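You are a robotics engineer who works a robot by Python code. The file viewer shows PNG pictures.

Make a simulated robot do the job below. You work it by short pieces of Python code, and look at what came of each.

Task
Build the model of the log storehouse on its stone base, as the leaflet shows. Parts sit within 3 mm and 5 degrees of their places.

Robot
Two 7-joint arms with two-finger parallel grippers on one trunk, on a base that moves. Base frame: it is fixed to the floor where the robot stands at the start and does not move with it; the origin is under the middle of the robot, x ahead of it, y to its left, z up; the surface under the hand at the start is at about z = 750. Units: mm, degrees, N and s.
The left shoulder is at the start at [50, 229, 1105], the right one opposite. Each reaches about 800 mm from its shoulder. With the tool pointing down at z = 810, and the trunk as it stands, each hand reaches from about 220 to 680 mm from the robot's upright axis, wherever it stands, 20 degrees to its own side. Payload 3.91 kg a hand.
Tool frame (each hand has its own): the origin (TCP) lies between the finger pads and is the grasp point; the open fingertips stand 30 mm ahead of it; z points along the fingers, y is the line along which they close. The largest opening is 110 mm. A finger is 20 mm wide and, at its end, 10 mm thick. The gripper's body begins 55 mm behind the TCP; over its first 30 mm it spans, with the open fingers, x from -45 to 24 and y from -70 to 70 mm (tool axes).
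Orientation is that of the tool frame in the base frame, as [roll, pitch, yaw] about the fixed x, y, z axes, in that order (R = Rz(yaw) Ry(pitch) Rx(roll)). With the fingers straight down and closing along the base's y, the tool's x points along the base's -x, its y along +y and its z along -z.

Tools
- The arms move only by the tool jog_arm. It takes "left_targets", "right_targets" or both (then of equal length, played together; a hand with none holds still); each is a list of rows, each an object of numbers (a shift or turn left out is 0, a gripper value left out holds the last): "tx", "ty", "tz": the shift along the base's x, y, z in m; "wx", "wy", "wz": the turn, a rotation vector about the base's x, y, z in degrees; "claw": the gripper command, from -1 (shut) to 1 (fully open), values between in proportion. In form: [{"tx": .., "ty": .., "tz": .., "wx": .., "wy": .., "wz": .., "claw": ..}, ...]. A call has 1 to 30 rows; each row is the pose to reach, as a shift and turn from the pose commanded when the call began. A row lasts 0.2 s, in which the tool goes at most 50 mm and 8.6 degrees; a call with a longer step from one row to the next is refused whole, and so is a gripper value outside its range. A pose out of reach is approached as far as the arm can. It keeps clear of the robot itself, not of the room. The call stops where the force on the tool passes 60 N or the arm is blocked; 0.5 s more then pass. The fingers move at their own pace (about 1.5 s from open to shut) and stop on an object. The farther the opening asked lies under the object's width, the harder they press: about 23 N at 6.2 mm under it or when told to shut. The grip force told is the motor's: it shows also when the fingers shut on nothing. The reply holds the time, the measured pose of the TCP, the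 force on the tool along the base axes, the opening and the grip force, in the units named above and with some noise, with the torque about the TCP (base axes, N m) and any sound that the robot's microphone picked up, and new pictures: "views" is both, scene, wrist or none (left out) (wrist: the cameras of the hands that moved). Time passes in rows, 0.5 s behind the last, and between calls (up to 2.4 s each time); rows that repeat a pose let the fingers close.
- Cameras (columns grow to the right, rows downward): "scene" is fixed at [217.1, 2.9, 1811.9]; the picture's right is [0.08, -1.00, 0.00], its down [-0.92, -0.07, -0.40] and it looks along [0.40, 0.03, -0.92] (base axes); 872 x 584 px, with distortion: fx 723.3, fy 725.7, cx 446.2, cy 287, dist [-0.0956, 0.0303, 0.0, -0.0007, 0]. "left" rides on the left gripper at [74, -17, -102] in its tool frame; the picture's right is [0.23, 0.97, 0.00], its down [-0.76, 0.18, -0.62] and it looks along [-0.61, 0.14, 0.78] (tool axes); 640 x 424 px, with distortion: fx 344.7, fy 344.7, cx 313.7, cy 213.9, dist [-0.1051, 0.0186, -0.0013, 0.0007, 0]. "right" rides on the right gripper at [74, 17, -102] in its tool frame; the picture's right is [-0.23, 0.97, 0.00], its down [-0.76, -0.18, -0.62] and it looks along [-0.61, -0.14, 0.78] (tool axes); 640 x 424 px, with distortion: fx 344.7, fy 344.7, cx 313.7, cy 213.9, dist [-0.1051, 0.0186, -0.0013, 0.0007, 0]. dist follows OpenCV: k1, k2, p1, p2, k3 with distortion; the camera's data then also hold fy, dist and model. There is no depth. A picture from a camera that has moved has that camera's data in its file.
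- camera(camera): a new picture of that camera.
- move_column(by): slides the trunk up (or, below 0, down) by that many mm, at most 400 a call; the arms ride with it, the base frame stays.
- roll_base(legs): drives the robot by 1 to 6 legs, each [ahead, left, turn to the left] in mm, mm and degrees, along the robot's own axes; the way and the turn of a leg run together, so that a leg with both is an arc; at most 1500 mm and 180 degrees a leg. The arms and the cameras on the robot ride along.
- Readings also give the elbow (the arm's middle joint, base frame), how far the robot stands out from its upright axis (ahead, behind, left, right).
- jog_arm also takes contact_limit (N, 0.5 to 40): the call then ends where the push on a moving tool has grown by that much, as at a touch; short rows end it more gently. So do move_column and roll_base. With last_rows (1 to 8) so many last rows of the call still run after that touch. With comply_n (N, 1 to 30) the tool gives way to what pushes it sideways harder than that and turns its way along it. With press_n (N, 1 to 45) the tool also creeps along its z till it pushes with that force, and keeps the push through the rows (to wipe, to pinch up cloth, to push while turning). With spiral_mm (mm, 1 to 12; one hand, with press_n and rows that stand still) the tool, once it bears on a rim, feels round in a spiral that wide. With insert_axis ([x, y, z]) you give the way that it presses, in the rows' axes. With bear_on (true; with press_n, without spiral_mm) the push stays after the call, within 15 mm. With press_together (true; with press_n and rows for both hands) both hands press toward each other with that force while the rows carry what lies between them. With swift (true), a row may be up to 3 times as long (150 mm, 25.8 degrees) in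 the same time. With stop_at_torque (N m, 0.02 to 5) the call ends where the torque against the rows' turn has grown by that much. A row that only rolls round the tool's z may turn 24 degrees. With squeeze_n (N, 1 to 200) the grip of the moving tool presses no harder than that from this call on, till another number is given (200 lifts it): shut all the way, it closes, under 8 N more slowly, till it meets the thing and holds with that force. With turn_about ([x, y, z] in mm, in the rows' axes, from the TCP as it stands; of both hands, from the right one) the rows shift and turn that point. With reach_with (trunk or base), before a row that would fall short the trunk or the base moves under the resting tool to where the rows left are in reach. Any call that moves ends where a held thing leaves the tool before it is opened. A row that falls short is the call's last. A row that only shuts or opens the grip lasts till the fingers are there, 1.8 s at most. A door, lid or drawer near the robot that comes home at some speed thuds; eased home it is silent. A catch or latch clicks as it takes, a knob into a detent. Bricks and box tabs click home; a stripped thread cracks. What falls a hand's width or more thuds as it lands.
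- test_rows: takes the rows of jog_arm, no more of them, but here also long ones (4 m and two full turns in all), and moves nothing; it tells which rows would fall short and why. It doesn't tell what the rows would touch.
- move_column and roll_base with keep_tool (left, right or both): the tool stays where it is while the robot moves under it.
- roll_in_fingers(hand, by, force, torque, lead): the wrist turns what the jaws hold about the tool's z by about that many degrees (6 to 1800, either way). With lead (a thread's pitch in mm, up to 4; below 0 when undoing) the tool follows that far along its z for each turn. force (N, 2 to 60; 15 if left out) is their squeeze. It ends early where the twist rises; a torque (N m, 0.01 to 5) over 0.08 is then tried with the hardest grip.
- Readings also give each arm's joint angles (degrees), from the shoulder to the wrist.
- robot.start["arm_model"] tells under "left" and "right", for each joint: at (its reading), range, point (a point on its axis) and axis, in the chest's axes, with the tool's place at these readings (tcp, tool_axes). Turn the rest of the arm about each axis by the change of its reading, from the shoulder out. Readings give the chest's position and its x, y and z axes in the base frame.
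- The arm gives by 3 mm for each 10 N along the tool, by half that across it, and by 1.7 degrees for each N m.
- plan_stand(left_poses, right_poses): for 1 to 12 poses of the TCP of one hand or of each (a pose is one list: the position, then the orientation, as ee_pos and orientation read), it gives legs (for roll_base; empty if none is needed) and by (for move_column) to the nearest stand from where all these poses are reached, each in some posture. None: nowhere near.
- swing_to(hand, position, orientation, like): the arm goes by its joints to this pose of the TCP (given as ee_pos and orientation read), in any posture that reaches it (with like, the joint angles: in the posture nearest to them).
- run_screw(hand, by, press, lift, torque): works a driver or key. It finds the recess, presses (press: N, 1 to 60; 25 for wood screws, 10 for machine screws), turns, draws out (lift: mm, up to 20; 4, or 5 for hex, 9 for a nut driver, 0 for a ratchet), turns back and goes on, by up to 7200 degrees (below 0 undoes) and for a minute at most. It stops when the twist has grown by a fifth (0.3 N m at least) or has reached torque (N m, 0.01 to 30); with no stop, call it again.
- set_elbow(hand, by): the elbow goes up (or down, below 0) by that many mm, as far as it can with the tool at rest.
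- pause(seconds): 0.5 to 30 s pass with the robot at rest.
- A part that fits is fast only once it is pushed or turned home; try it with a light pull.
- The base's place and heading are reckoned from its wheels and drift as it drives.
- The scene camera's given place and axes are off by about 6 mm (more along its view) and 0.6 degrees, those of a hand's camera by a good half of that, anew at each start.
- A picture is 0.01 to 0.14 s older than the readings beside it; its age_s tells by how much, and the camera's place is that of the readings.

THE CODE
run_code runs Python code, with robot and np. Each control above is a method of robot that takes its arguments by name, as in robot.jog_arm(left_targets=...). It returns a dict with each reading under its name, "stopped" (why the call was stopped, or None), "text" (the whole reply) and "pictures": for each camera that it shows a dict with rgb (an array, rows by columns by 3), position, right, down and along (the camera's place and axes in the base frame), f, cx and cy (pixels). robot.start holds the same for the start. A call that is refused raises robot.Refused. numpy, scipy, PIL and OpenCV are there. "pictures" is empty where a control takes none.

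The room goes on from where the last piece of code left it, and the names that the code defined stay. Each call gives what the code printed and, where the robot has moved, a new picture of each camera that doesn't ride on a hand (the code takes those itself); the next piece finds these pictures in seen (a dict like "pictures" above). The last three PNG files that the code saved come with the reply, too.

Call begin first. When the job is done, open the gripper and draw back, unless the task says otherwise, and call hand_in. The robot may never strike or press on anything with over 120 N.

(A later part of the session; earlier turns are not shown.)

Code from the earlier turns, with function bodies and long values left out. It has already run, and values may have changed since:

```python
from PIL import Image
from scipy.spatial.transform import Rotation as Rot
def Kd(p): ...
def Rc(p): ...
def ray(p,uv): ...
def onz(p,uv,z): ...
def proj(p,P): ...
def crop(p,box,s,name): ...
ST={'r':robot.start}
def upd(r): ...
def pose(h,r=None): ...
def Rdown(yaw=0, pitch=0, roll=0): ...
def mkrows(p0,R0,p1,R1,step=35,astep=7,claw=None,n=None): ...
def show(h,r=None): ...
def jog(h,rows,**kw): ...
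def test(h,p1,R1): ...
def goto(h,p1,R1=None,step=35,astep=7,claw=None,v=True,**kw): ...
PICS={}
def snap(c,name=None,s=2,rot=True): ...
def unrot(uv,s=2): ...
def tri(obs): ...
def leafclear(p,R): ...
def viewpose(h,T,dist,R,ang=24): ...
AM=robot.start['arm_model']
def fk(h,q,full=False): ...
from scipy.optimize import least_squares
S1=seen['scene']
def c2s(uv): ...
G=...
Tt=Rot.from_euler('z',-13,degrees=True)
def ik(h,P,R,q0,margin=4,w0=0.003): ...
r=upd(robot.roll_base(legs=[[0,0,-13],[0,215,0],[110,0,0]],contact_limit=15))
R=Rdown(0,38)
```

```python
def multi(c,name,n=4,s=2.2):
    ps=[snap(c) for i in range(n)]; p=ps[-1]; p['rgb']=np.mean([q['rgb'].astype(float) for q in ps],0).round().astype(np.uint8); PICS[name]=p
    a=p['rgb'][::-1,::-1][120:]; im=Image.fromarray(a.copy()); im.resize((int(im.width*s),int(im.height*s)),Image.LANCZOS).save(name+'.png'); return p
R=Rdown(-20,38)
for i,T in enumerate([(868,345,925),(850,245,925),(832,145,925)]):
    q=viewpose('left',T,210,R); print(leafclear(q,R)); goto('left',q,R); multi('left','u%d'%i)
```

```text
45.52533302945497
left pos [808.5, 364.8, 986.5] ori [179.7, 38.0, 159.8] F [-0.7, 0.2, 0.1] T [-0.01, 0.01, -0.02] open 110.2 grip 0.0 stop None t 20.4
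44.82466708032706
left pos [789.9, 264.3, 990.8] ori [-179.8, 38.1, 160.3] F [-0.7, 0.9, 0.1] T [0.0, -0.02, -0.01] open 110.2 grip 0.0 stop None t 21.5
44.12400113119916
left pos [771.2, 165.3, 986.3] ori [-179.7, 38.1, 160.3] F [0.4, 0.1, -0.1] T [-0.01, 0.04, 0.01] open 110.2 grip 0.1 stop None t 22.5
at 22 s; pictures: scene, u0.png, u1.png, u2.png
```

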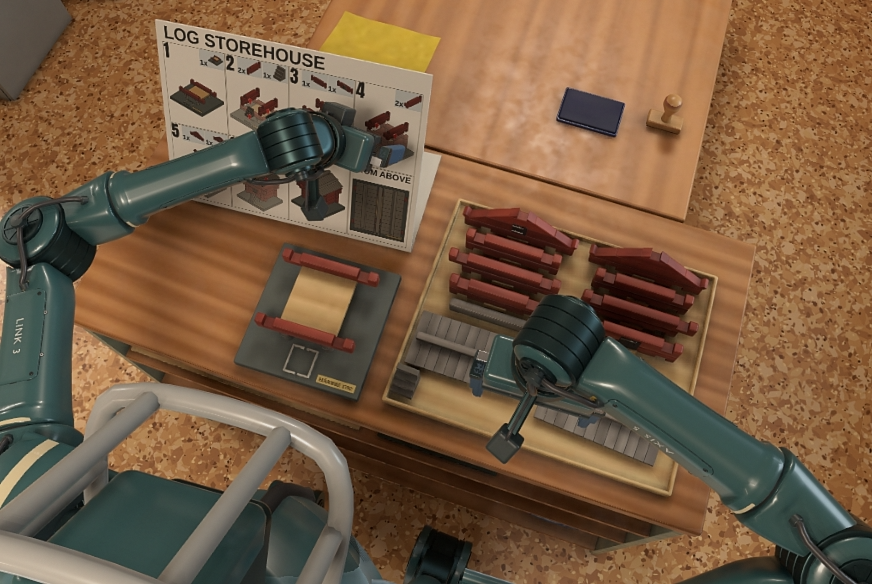

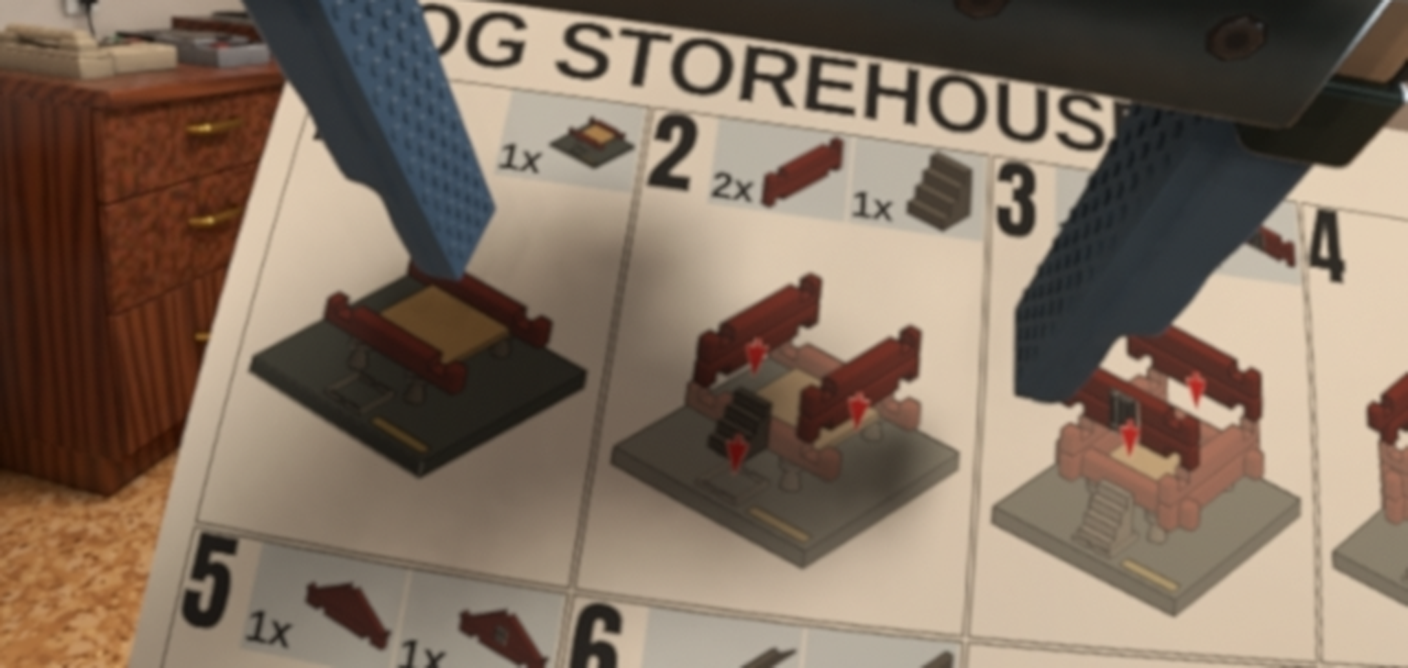

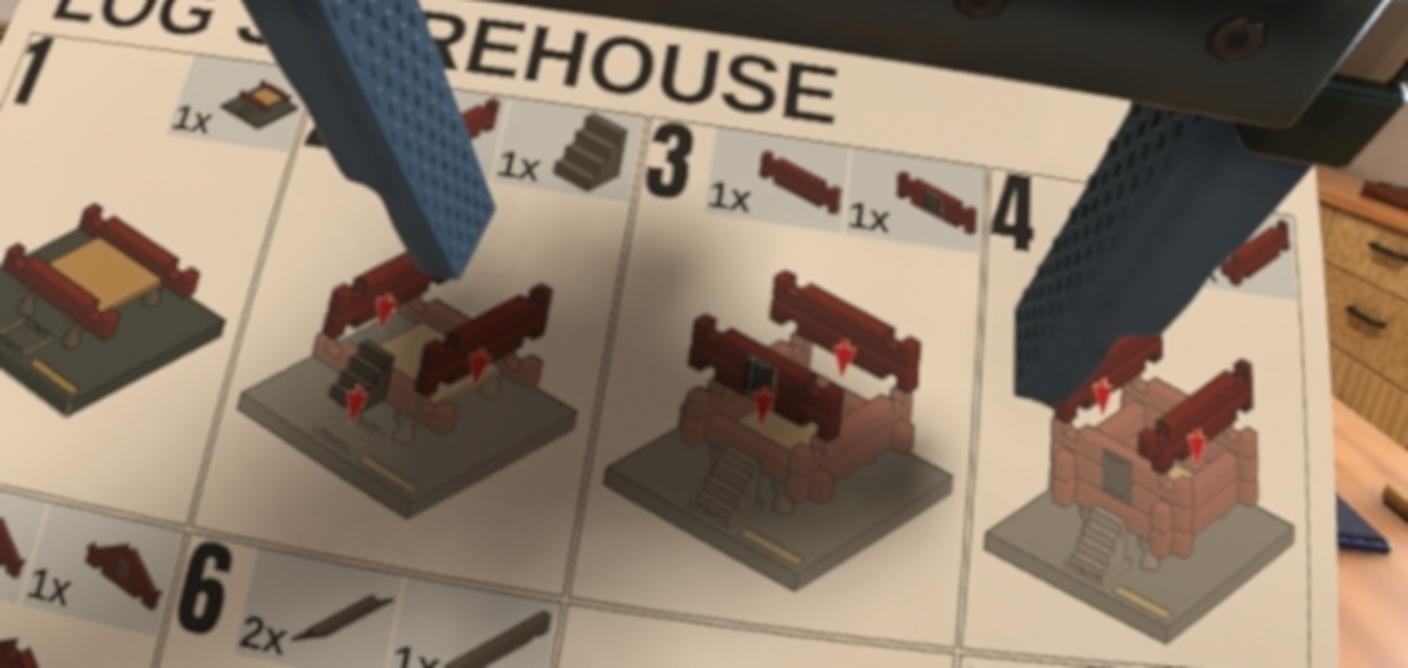

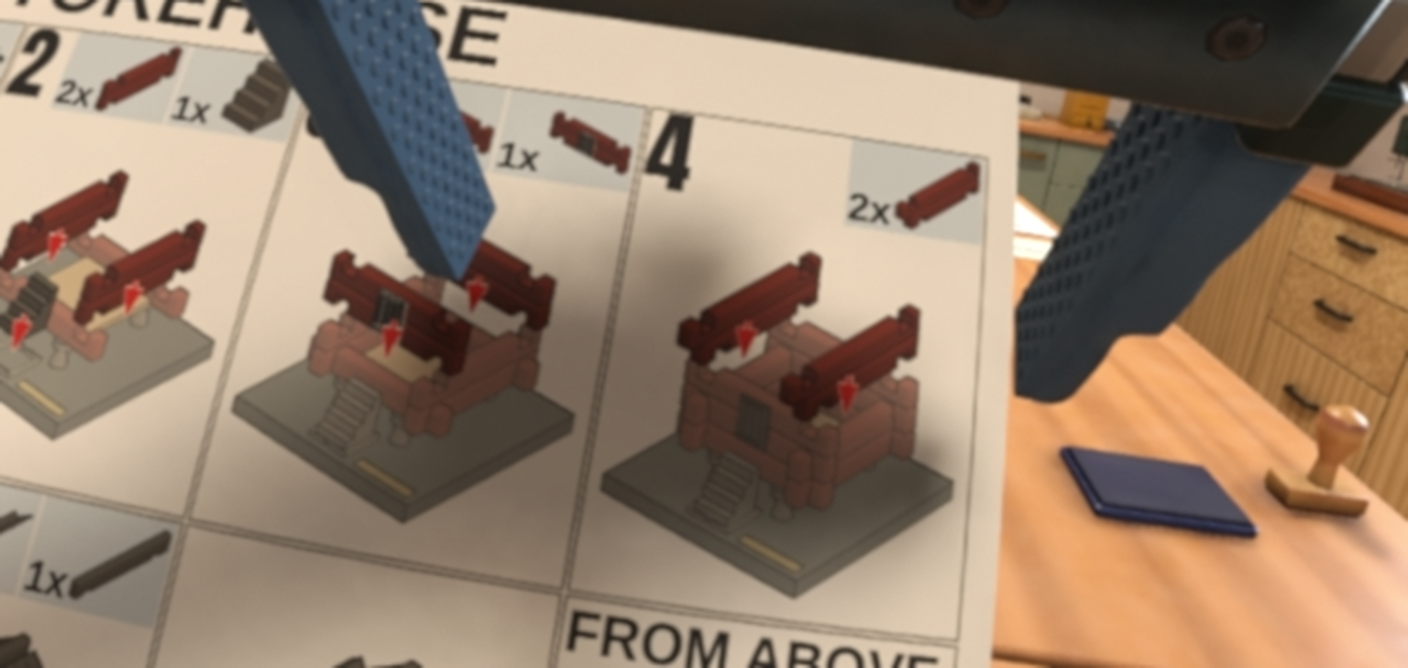

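```python
R=Rdown(-20,34)
goto('left',[700,165,960],R)
for i,T in enumerate([(768,165,815),(785,270,815),(810,400,815)]):
    q=viewpose('left',T,210,R); print(leafclear(q,R),q); goto('left',q,R); multi('left','d%d'%i)
```

```text
left pos [700.2, 163.2, 960.9] ori [179.8, 33.8, 159.6] F [0.0, 0.0, -0.3] T [0.03, 0.03, 0.01] open 110.2 grip 0.1 stop None t 23.7
45.157559906324465 [711.86 183.17 882.64]
left pos [712.3, 185.9, 884.8] ori [179.9, 33.8, 160.1] F [0.5, -0.4, -0.5] T [0.04, -0.02, -0.02] open 110.2 grip 0.1 stop None t 24.8
47.50979559268243 [728.86 288.17 882.64]
left pos [729.1, 289.1, 880.7] ori [-180.0, 34.5, 160.0] F [-0.2, -1.2, -0.4] T [-0.01, -0.01, 0.04] open 110.2 grip 0.0 stop None t 25.8
47.05936748252878 [753.86 418.17 882.64]
left pos [752.9, 414.7, 881.2] ori [-179.7, 33.9, 160.1] F [0.6, -0.7, -0.2] T [0.0, -0.02, -0.01] open 110.2 grip 0.0 stop None t 27.1
at 27 s; pictures: scene, d0.png, d1.png, d2.png
```

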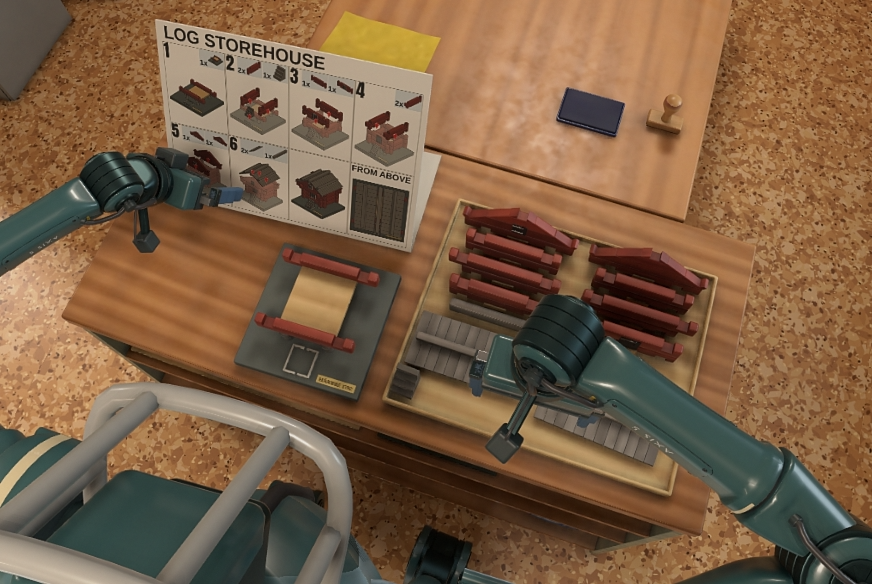

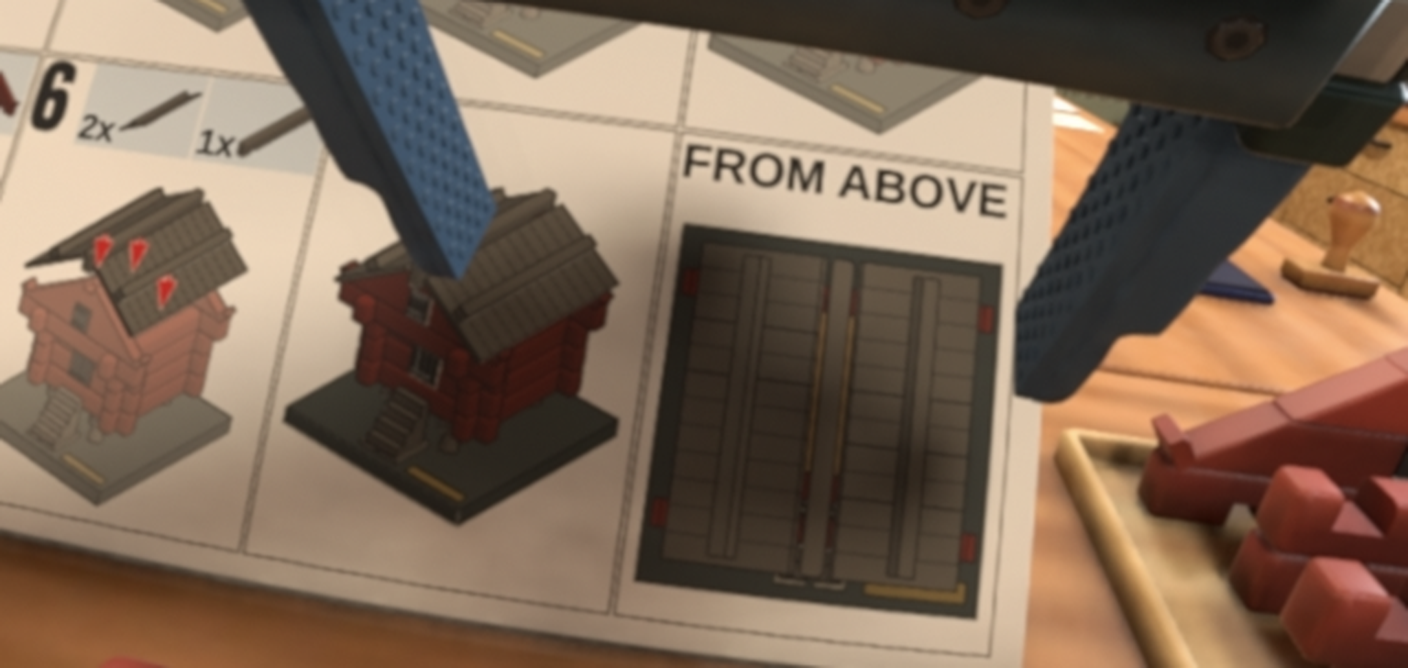

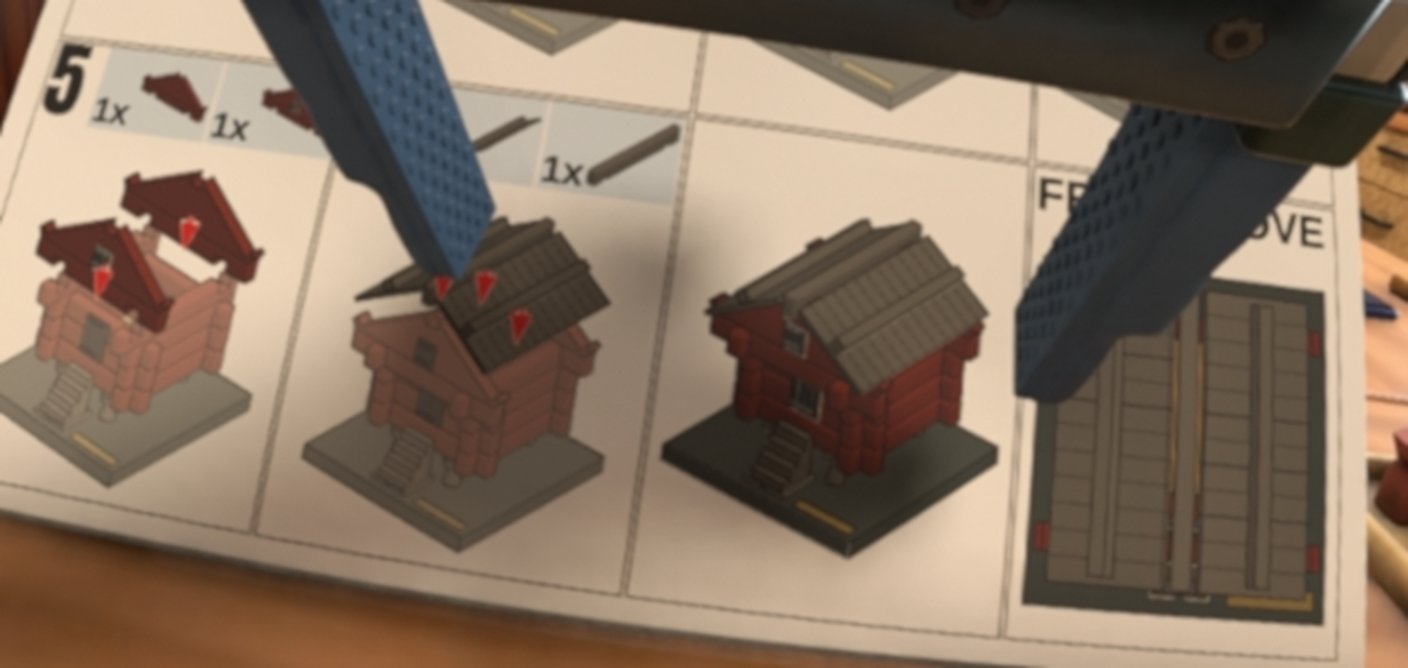

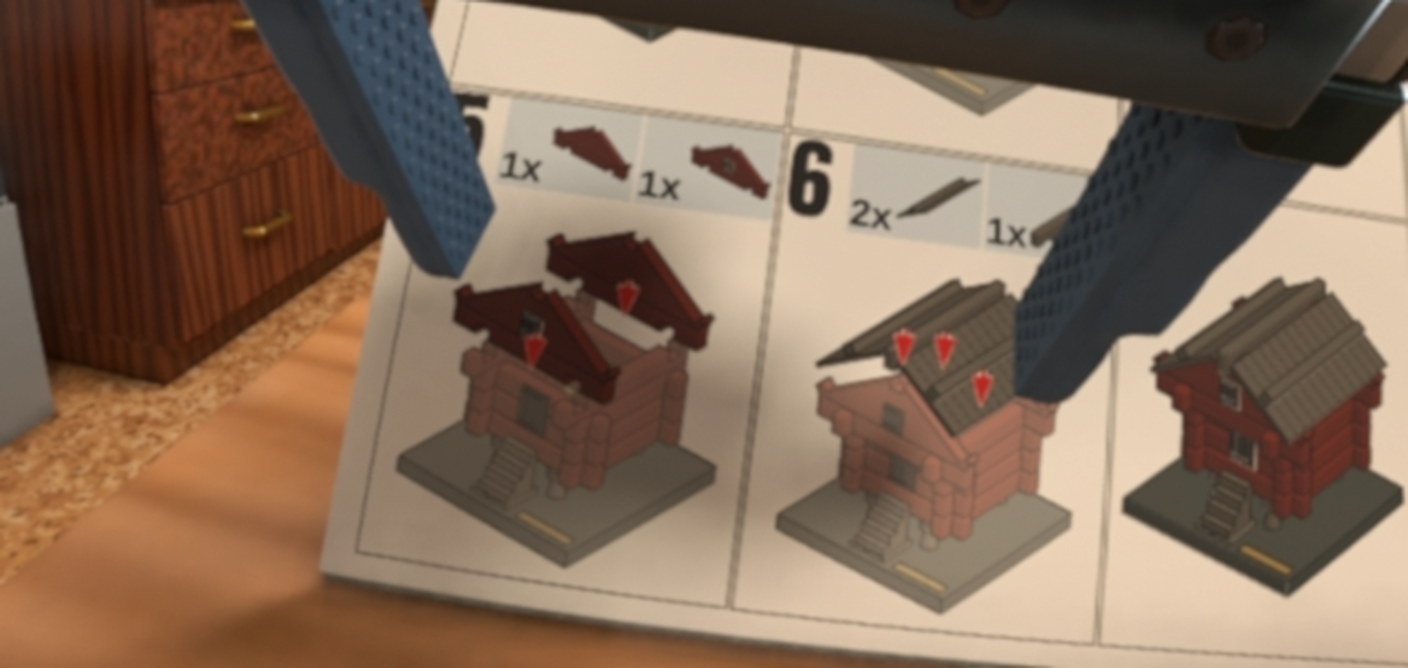

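```python
goto('left',[650,450,1000],Rdown(-25,25))
goto('left',[520,600,1020],Rdown(-15,10))
R=Rdown(-3,34)
goto('right',[600,100,1000],R)
for i,T in enumerate([(765,150,815),(783,240,815),(832,140,925)]):
    q=viewpose('right',T,205,R); print(leafclear(q,R),q); goto('right',q,R); multi('right','e%d'%i)
```

```text
left pos [651.0, 450.5, 1001.9] ori [179.9, 24.9, 154.7] F [0.0, 1.0, -0.6] T [-0.03, 0.01, 0.04] open 110.2 grip 0.1 stop None t 28.6
left pos [517.2, 602.4, 1019.9] ori [-179.9, 10.1, 165.1] F [-0.3, -0.1, 0.1] T [0.0, -0.03, -0.01] open 110.2 grip 0.0 stop None t 30.2
right pos [599.7, 99.7, 998.1] ori [-179.8, 34.1, 177.2] F [-0.3, 0.4, 0.1] T [0.05, -0.01, 0.0] open 110.0 grip 0.1 stop None t 32.2
42.01641619278471 [710.42 154.53 880.  ]
right pos [711.1, 153.9, 881.5] ori [-179.8, 34.1, 177.2] F [0.9, -0.7, 0.6] T [0.04, 0.05, -0.01] open 110.0 grip 0.1 stop None t 33.7
41.1155599724774 [728.42 244.53 880.  ]
right pos [726.3, 245.3, 880.0] ori [179.8, 33.6, 176.8] F [0.1, 0.0, 0.4] T [0.0, 0.0, -0.01] open 110.0 grip 0.0 stop None t 34.8
38.463038879350336 [777.42 144.53 990.  ]
right pos [777.0, 143.1, 991.9] ori [179.6, 34.3, 176.9] F [1.3, -0.1, 0.4] T [0.02, 0.01, 0.02] open 110.0 grip 0.1 stop None t 36.3
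at 36 s; pictures: scene, e0.png, e1.png, e2.png
```

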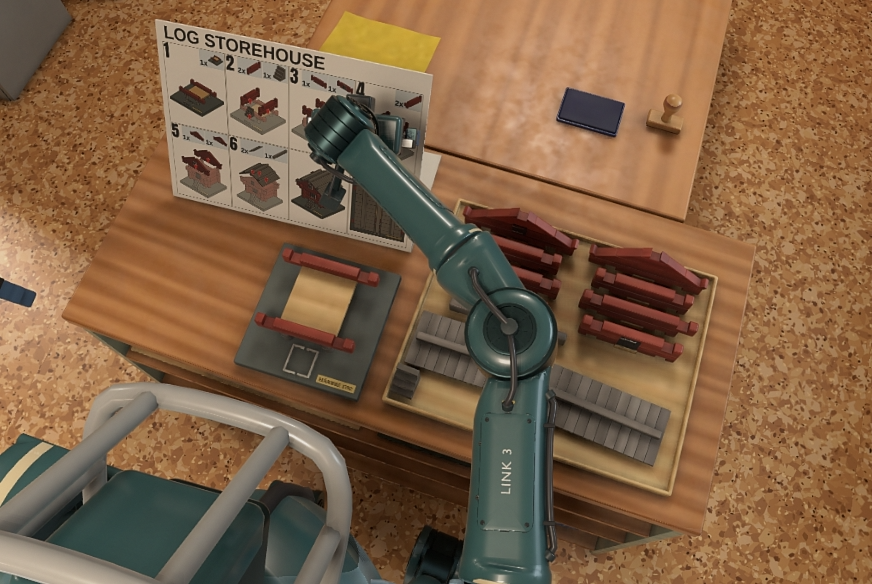

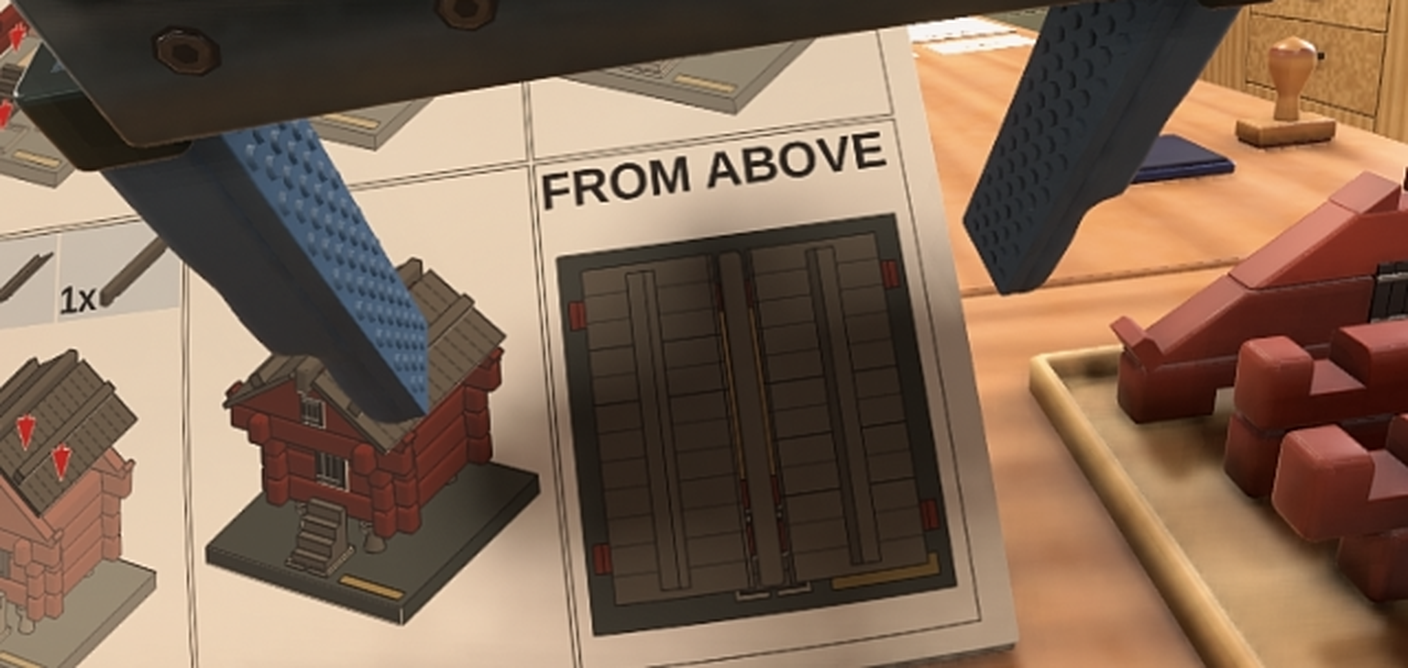

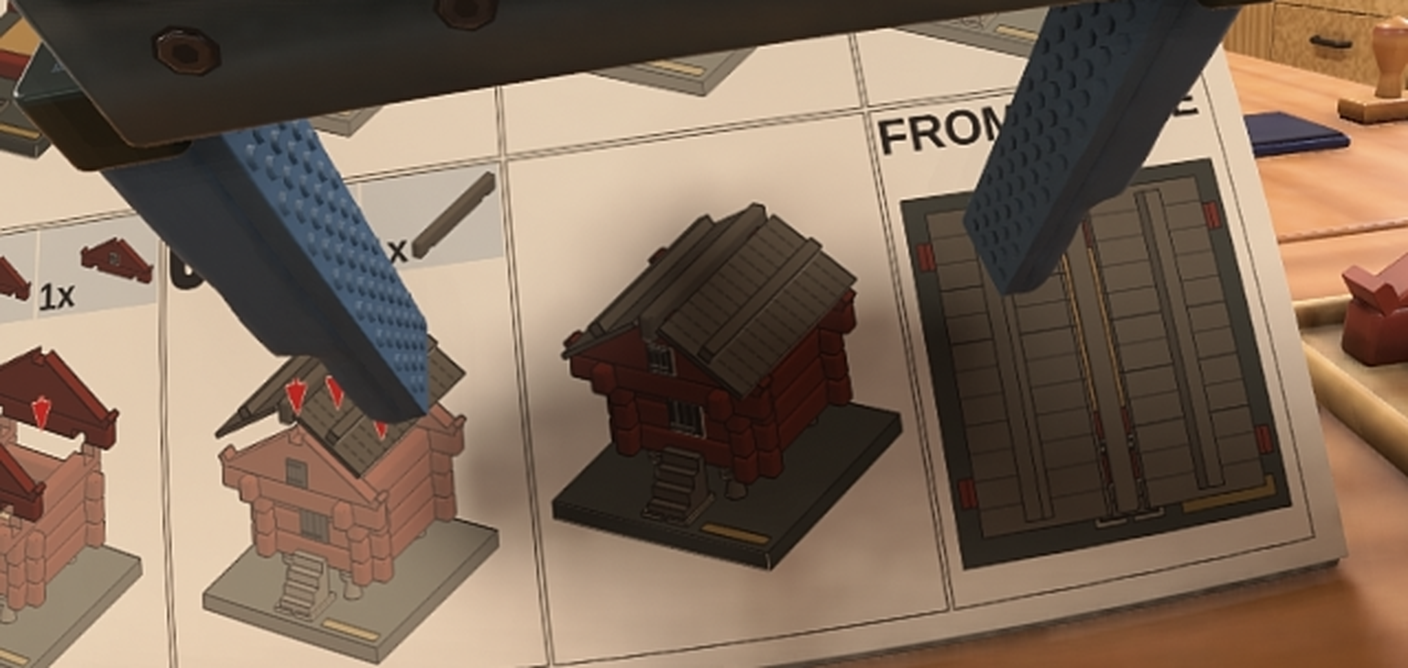

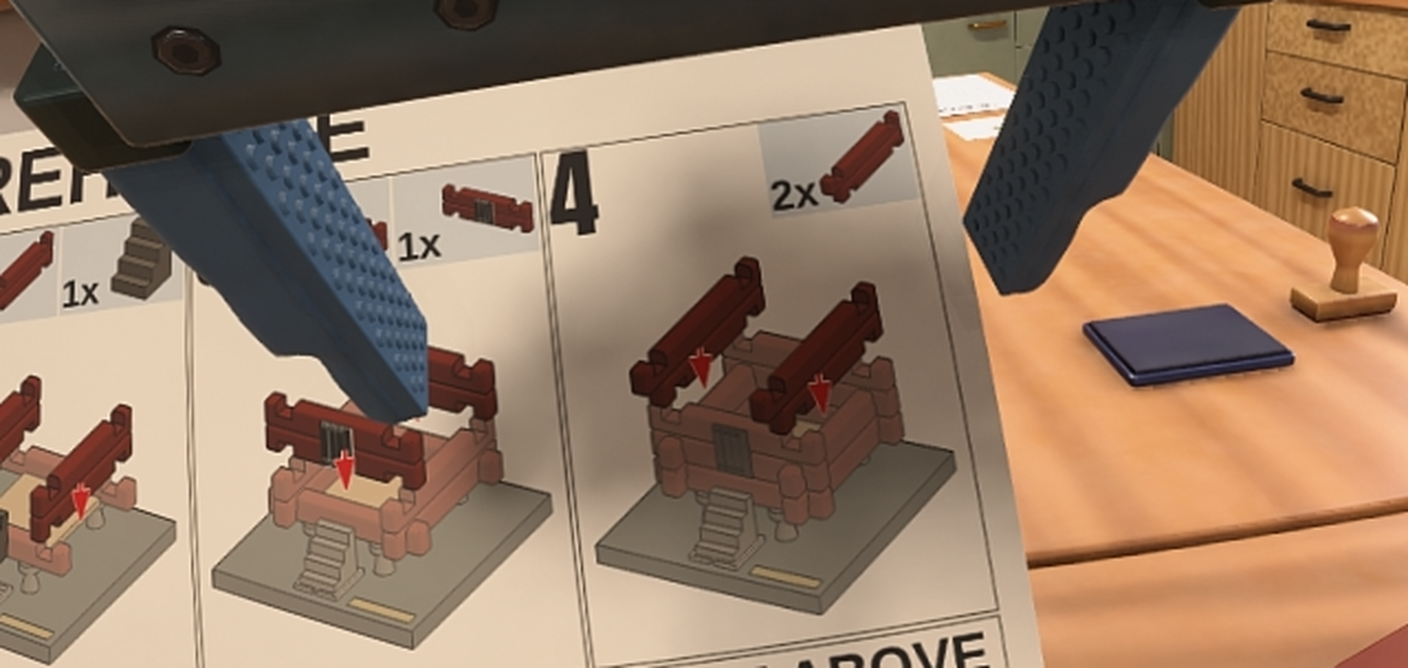

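```python
goto('right',[680,170,1000],Rdown(-13,10))
goto('right',[640,215,930],Rdown(-13,0))
for i in range(6):
    r=upd(robot.pause(seconds=0.5)); print(r['right_ee_pos'],r['right_orientation'],r['right_force'],r['chest position'],r['robot x, y, heading'])
for i in range(3):
    p=snap('right'); print(p['position'],p['along'],p['right'])
def save(p,name,s=2.2,top=120):
    a=p['rgb'][::-1,::-1][top:]; im=Image.fromarray(a.copy()); im.resize((int(im.width*s),int(im.height*s)),Image.LANCZOS).save(name+'.png')
p=multi('right','b0')
```

```text
right pos [682.9, 169.9, 1001.1] ori [-179.8, 9.8, 166.9] F [0.0, -0.5, -0.1] T [0.03, 0.0, 0.0] open 110.0 grip 0.0 stop None t 37.6
right pos [639.4, 214.9, 928.7] ori [-180.0, -0.1, 167.2] F [-0.9, 0.4, -0.3] T [-0.02, -0.02, 0.01] open 110.0 grip 0.0 stop None t 38.6
[639.7, 214.5, 928.8] [-180.0, -0.1, 167.2] [1.1, 0.0, 0.1] [138.6, 189.5, 1111.7] [138.5, 186.7, -13.1]
[639.0, 214.0, 928.8] [-180.0, -0.1, 167.2] [-0.3, 0.0, -0.2] [138.6, 189.5, 1111.7] [138.5, 186.7, -13.1]
[639.1, 214.0, 928.8] [-180.0, -0.1, 167.2] [-0.8, -1.2, 0.0] [138.6, 189.5, 1111.7] [138.5, 186.7, -13.1]
[639.0, 214.0, 928.8] [-180.0, -0.1, 167.2] [0.1, 0.0, 0.3] [138.6, 189.5, 1111.7] [138.5, 186.7, -13.1]
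[639.0, 214.1, 928.7] [-180.0, -0.1, 167.2] [-0.4, -0.2, -0.6] [138.6, 189.5, 1111.7] [138.5, 186.7, -13.1]
[639.0, 214.1, 928.8] [-180.0, -0.1, 167.2] [-0.5, 0.4, 0.2] [138.6, 189.5, 1111.7] [138.5, 186.7, -13.1]
[ 571.1  248.6 1029.4] [ 0.56 -0.27 -0.78] [ 0.44  0.9  -0.  ]
[ 571.1  248.6 1029.4] [ 0.56 -0.27 -0.78] [ 0.44  0.9  -0.  ]
[ 571.1  248.6 1029.4] [ 0.56 -0.27 -0.78] [ 0.44  0.9  -0.  ]
at 42 s; pictures: scene, b0.png
```

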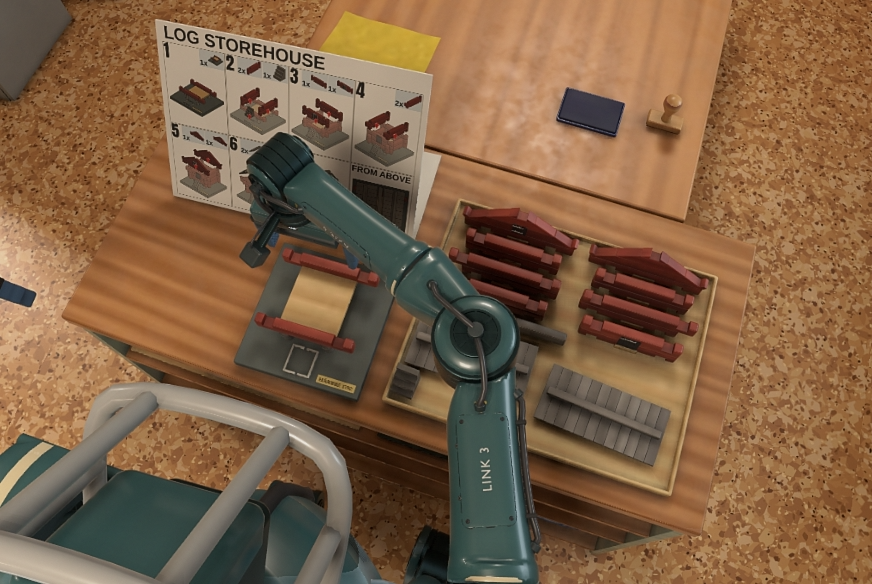

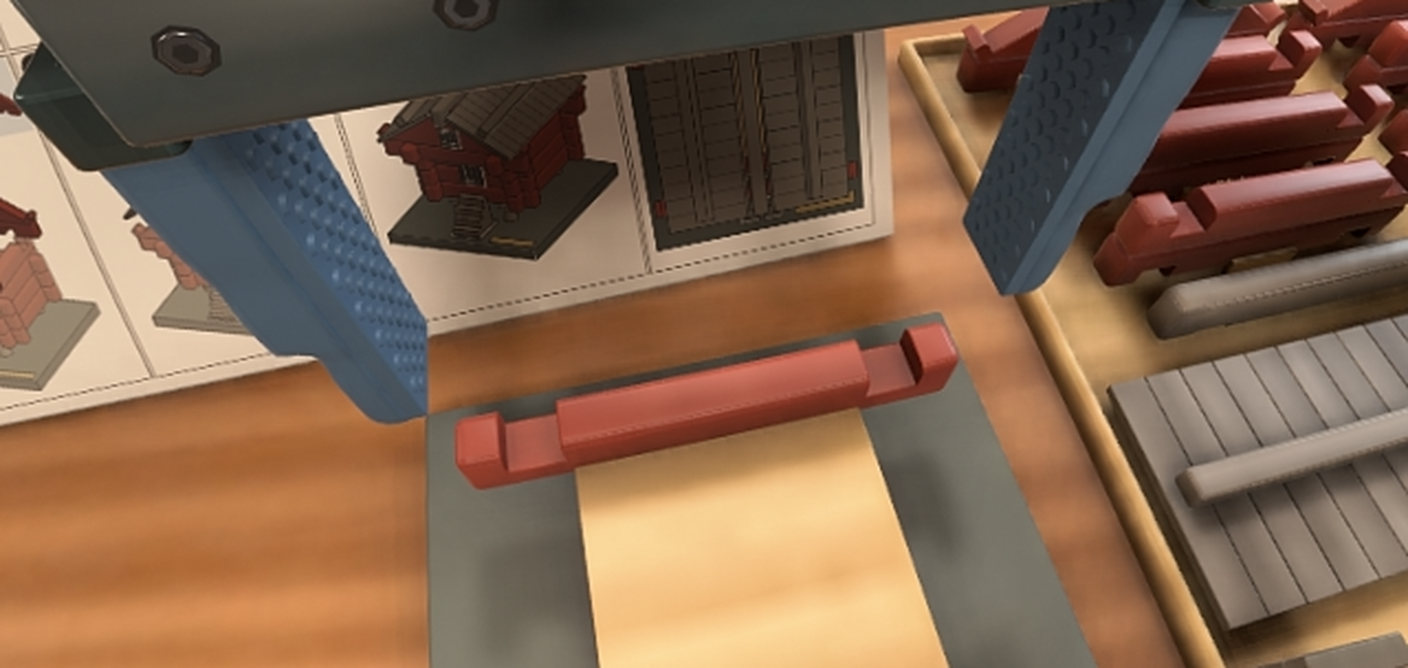

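```python
def settle(t=0.8): return upd(robot.pause(seconds=t))
def go(h,p,R=None,v=False,**kw):
    r=goto(h,p,R,v=False,**kw); st=r['stopped']; r=settle()
    if v or st: show(h)
    return st
HC=np.array([610,232,785.])
V=[]
for yaw,pitch,dist in [(-13,0,280),(-13,-20,270),(-13,15,280),(-55,0,270),(-103,0,270),(-103,-20,270),(-103,15,280),(-140,0,280),(20,0,280)]:
    R=Rdown(yaw,pitch); q=viewpose('right',HC,dist,R,ang=24); print(yaw,pitch,q,leafclear(q,R).round(),test('right',q,R)[:100]); V.append((q,R))
```

```text
-13 0 [573.51 249.15 937.73] 215.0 every row is in reach
-13 -20 [627.2  235.82 932.06] 152.0 right hand would fall short: row 3 (row 3: joint 2 at its end (1 is at the shoulder); short by 10.0 
-13 15 [536.3  257.74 922.32] 236.0 every row is in reach
-55 0 [595.94 265.32 928.63] 160.0 every row is in reach
-103 0 [625.35 264.75 928.63] 123.0 every row is in reach
-103 -20 [613.82 214.8  932.06] 126.0 every row is in reach
-103 15 [635.74 305.7  922.32] 118.0 right hand would fall short: row 4, 5, 6, 7, 8, 9, 10, 11, 12 (row 4: joint 2 at its end (1 is at th
-140 0 [645.66 250.82 937.73] 116.0 right hand would fall short: row 15, 16 (row 15: joint 2 at its end (1 is at the shoulder); short by
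20 0 [570.06 226.51 937.73] 189.0 every row is in reach
at 42 s; pictures: scene
```

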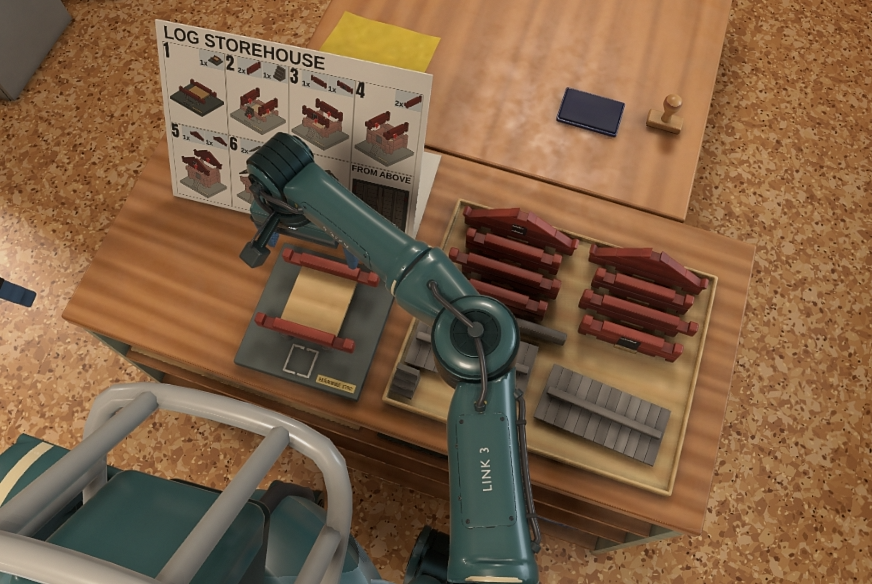

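```python
def evalstand(u,v,th,zc=1105):
    Rr=Rot.from_euler('z',th,degrees=True); print('stand',u,v,th)
    q0=[75,40,-70,80,-90,85,-60]
    for k,dz,yaw,roll in [('gabR',0,-90,0),('gabL',0,-90,0),('R1',0,-90,0),('roofR',0,-90,0),('steps',0,0,0),('steps',0,-90,0),('house',60,0,0),('house',150,-90,0),('house',60,-180,0),('house',120,0,30),('house',120,0,-30)]:
        Pt=Rr.inv().apply(Tt.inv().apply(G[k])+[0,0,dz]-np.array([u,v,zc]))
        q,e=ik('right',Pt,Rr.inv()*Rdown(yaw,0,roll),q0); print('  ',k,yaw,roll,q.round(0),round(e,1))
evalstand(60,245,35); evalstand(70,270,28)
```

```text
stand 60 245 35
   gabR -90 0 [ 63.  73. -73.  39. -88.  78. -90.] 0.0
   gabL -90 0 [ 69.  59. -75.  56. -97.  81. -60.] 0.0
   R1 -90 0 [ 63.  99. -91.  86. -83.  62. -70.] 0.0
   roofR -90 0 [  62.  114. -101.  113.  -94.   52.  -56.] 0.0
   steps 0 0 [  61.   72.  -85.  126. -111.   77.  -88.] 0.0
   steps -90 0 [  56.   72.  -80.  126. -112.   78.    1.] 0.0
   house 0 0 [  75.   42.  -81.   98. -101.   90.  -90.] 0.0
   house -90 0 [ 82.  42. -75. 100. -94. 101.   1.] 0.0
   house -180 0 [  67.   41.  -71.   98. -107.   96.   89.] 0.0
   house 0 30 [ 68.  59. -69. 113. -98.  66. -94.] 0.0
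   house 0 -30 [  94.   25. -101.   80.  -85.  111.  -90.] 0.0
stand 70 270 28
   gabR -90 0 [ 69.  62. -73.  30. -93.  80. -95.] 0.0
   gabL -90 0 [ 71.  51. -76.  51. -99.  82. -63.] 0.0
   R1 -90 0 [ 61.  91. -85.  82. -86.  66. -72.] 0.0
   roofR -90 0 [ 61. 107. -97. 110. -94.  55. -58.] 0.0
   steps 0 0 [  62.   67.  -86.  125. -112.   79.  -92.] 0.0
   steps -90 0 [  56.   66.  -79.  125. -113.   81.   -3.] 0.0
   house 0 0 [  76.   36.  -83.   97. -101.   90.  -92.] 0.0
   house -90 0 [ 82.  36. -75.  98. -95. 101.  -1.] 0.0
   house -180 0 [  68.   35.  -72.   97. -108.   97.   86.] 0.0
   house 0 30 [ 68.  53. -69. 111. -97.  68. -97.] 0.0
   house 0 -30 [  94.   19. -101.   79.  -86.  111.  -92.] 0.0
at 42 s; pictures: none, as the robot has not moved
```

```python
go('right',[560,20,1030],Rdown(-33,0))
go('left',[480,470,1030],Rdown(-13,0))
r=upd(robot.roll_base(legs=[[-33,37,0],[0,0,33]],contact_limit=15)); print(r['text'])
```

```text
clock: 52.7
left_ee_pos: [249.1, 655.1, 1029.1]
left_orientation: [179.8, 0.0, -160.1]
left_force: [-0.2, 1.6, 0.8]
left_torque: [0.01, -0.03, 0.01]
left_opening: 110.2
left_finger_force: 0.0
left_joint angles: [87.2, 91.8, -61.2, 134.4, -71.2, 108.3, -134.4]
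left_elbow: [-11.5, 760.7, 1121.4]
right_ee_pos: [559.6, 320.3, 1028.0]
right_orientation: [-179.9, 0.0, -180.0]
right_force: [-0.3, 0.6, 0.6]
right_torque: [0.02, 0.0, -0.02]
right_opening: 110.0
right_finger_force: 0.1
right_joint angles: [100.8, 24.6, -84.5, 94.3, -79.4, 99.2, -89.2]
right_elbow: [545.4, 24.5, 1168.5]
trunk travel left (down, up): [-331.0, 172.0]
robot x, y, heading: [115.2, 232.2, 19.9]
stands out: [497.0, 295.0, 602.0, 400.0]
chest position: [115.1, 232.0, 1111.2]
chest axes: [[0.9408, 0.339, 0.0], [-0.339, 0.9408, 0.0], [0.0, 0.0, 1.0]]
stops so far: 1
at 53 s; pictures: scene
```

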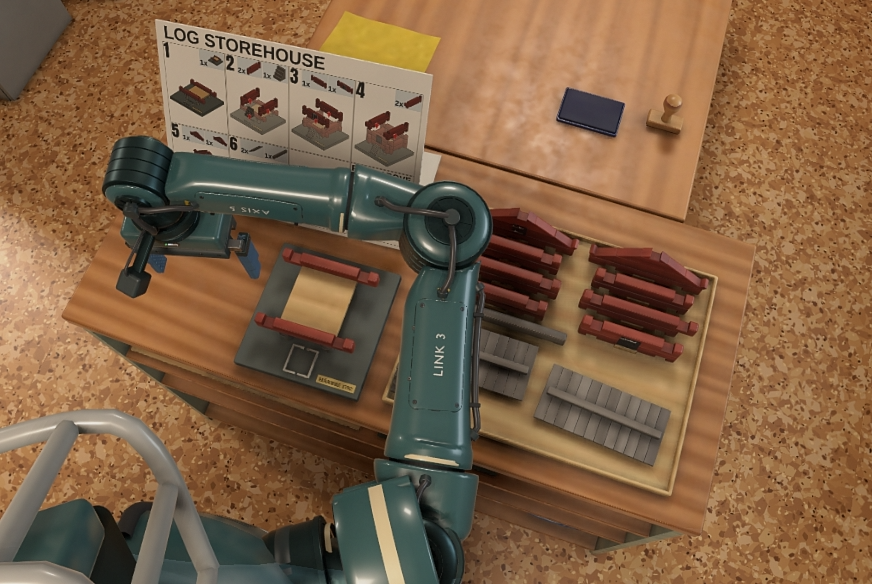

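```python
CAL=[]
def shot(name=None,n=2):
    ps=[snap('right') for i in range(n)]; p=ps[-1]; p['rgb']=np.mean([q['rgb'].astype(float) for q in ps],0).round().astype(np.uint8)
    if name: PICS[name]=p; p['name']=name
    return p
def sheet(names,fn,s=1.1,cols=2,top=120):
    ims=[PICS[n]['rgb'][::-1,::-1][top:] for n in names]
    while len(ims)%cols: ims.append(ims[0]*0)
    a=np.vstack([np.hstack(ims[i:i+cols]) for i in range(0,len(ims),cols)]); im=Image.fromarray(a); im.resize((int(im.width*s),int(im.height*s)),Image.LANCZOS).save(fn)
for i,(yaw,pitch,dist) in enumerate([(20,0,280),(-13,15,280),(-13,0,280),(-13,-20,270),(-55,0,270),(-103,-20,270),(-103,0,270),(-103,15,280),(-145,0,280),(-193,0,280)]):
    R=Rdown(yaw,pitch); q=viewpose('right',HC,dist,R,ang=24); t=test('right',q,R)
    if 'every' not in t or leafclear(q,R)<60: print(i,t[:150],leafclear(q,R)); continue
    go('right',q,R,v=True); shot('c%d'%i); CAL.append('c%d'%i)
sheet(CAL[:6],'a.png'); sheet(CAL[6:],'b.png'); print(ST['r']['chest position'],ST['r']['right_joint angles'])
```

```text
right pos [569.0, 226.2, 939.4] ori [-180.0, 0.2, -160.1] F [0.4, -0.7, -1.0] T [0.0, 0.01, 0.01] open 110.0 grip 0.1 stop None t 54.9
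right pos [538.1, 258.4, 921.2] ori [-179.9, 14.8, 167.2] F [-0.4, -0.7, -0.3] T [0.01, 0.01, 0.02] open 110.0 grip 0.0 stop None t 57.5
right pos [574.0, 250.0, 937.0] ori [-179.9, 0.0, 167.3] F [0.2, 0.1, 0.2] T [0.01, -0.01, 0.0] open 110.0 grip 0.1 stop None t 59.3
right pos [626.5, 237.1, 932.4] ori [180.0, -19.9, 166.7] F [-0.2, -0.1, -1.0] T [0.0, 0.0, -0.01] open 110.0 grip 0.1 stop None t 61.1
right pos [597.1, 264.3, 929.2] ori [-179.9, -0.4, 124.8] F [0.5, 0.2, 0.6] T [-0.03, 0.01, -0.01] open 110.0 grip 0.0 stop None t 63.6
right pos [613.5, 213.4, 930.8] ori [179.8, -19.8, 77.3] F [0.4, 0.0, 0.3] T [0.01, 0.01, -0.01] open 110.0 grip 0.0 stop None t 66.5
right pos [625.6, 265.9, 930.9] ori [179.9, 0.2, 76.8] F [-0.8, 0.0, 0.0] T [0.01, -0.01, 0.0] open 110.0 grip 0.0 stop None t 68.5
right pos [633.3, 305.4, 920.9] ori [-179.9, 15.0, 76.9] F [0.5, 0.6, -0.3] T [0.02, -0.02, 0.0] open 110.0 grip 0.1 stop None t 70.3
right pos [648.5, 247.5, 938.4] ori [-179.9, 0.0, 35.2] F [-0.1, 0.5, -0.6] T [-0.01, -0.03, -0.02] open 110.0 grip 0.0 stop None t 72.9
right pos [647.9, 214.8, 937.3] ori [-179.8, -0.1, -12.9] F [0.4, 0.2, 0.0] T [-0.01, 0.01, 0.01] open 110.0 grip 0.0 stop None t 75.5
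[115.0, 233.4, 1111.6] [93.1, 41.9, -91.6, 94.1, -87.8, 90.3, 84.8]
at 75 s; pictures: scene, a.png, b.png
```

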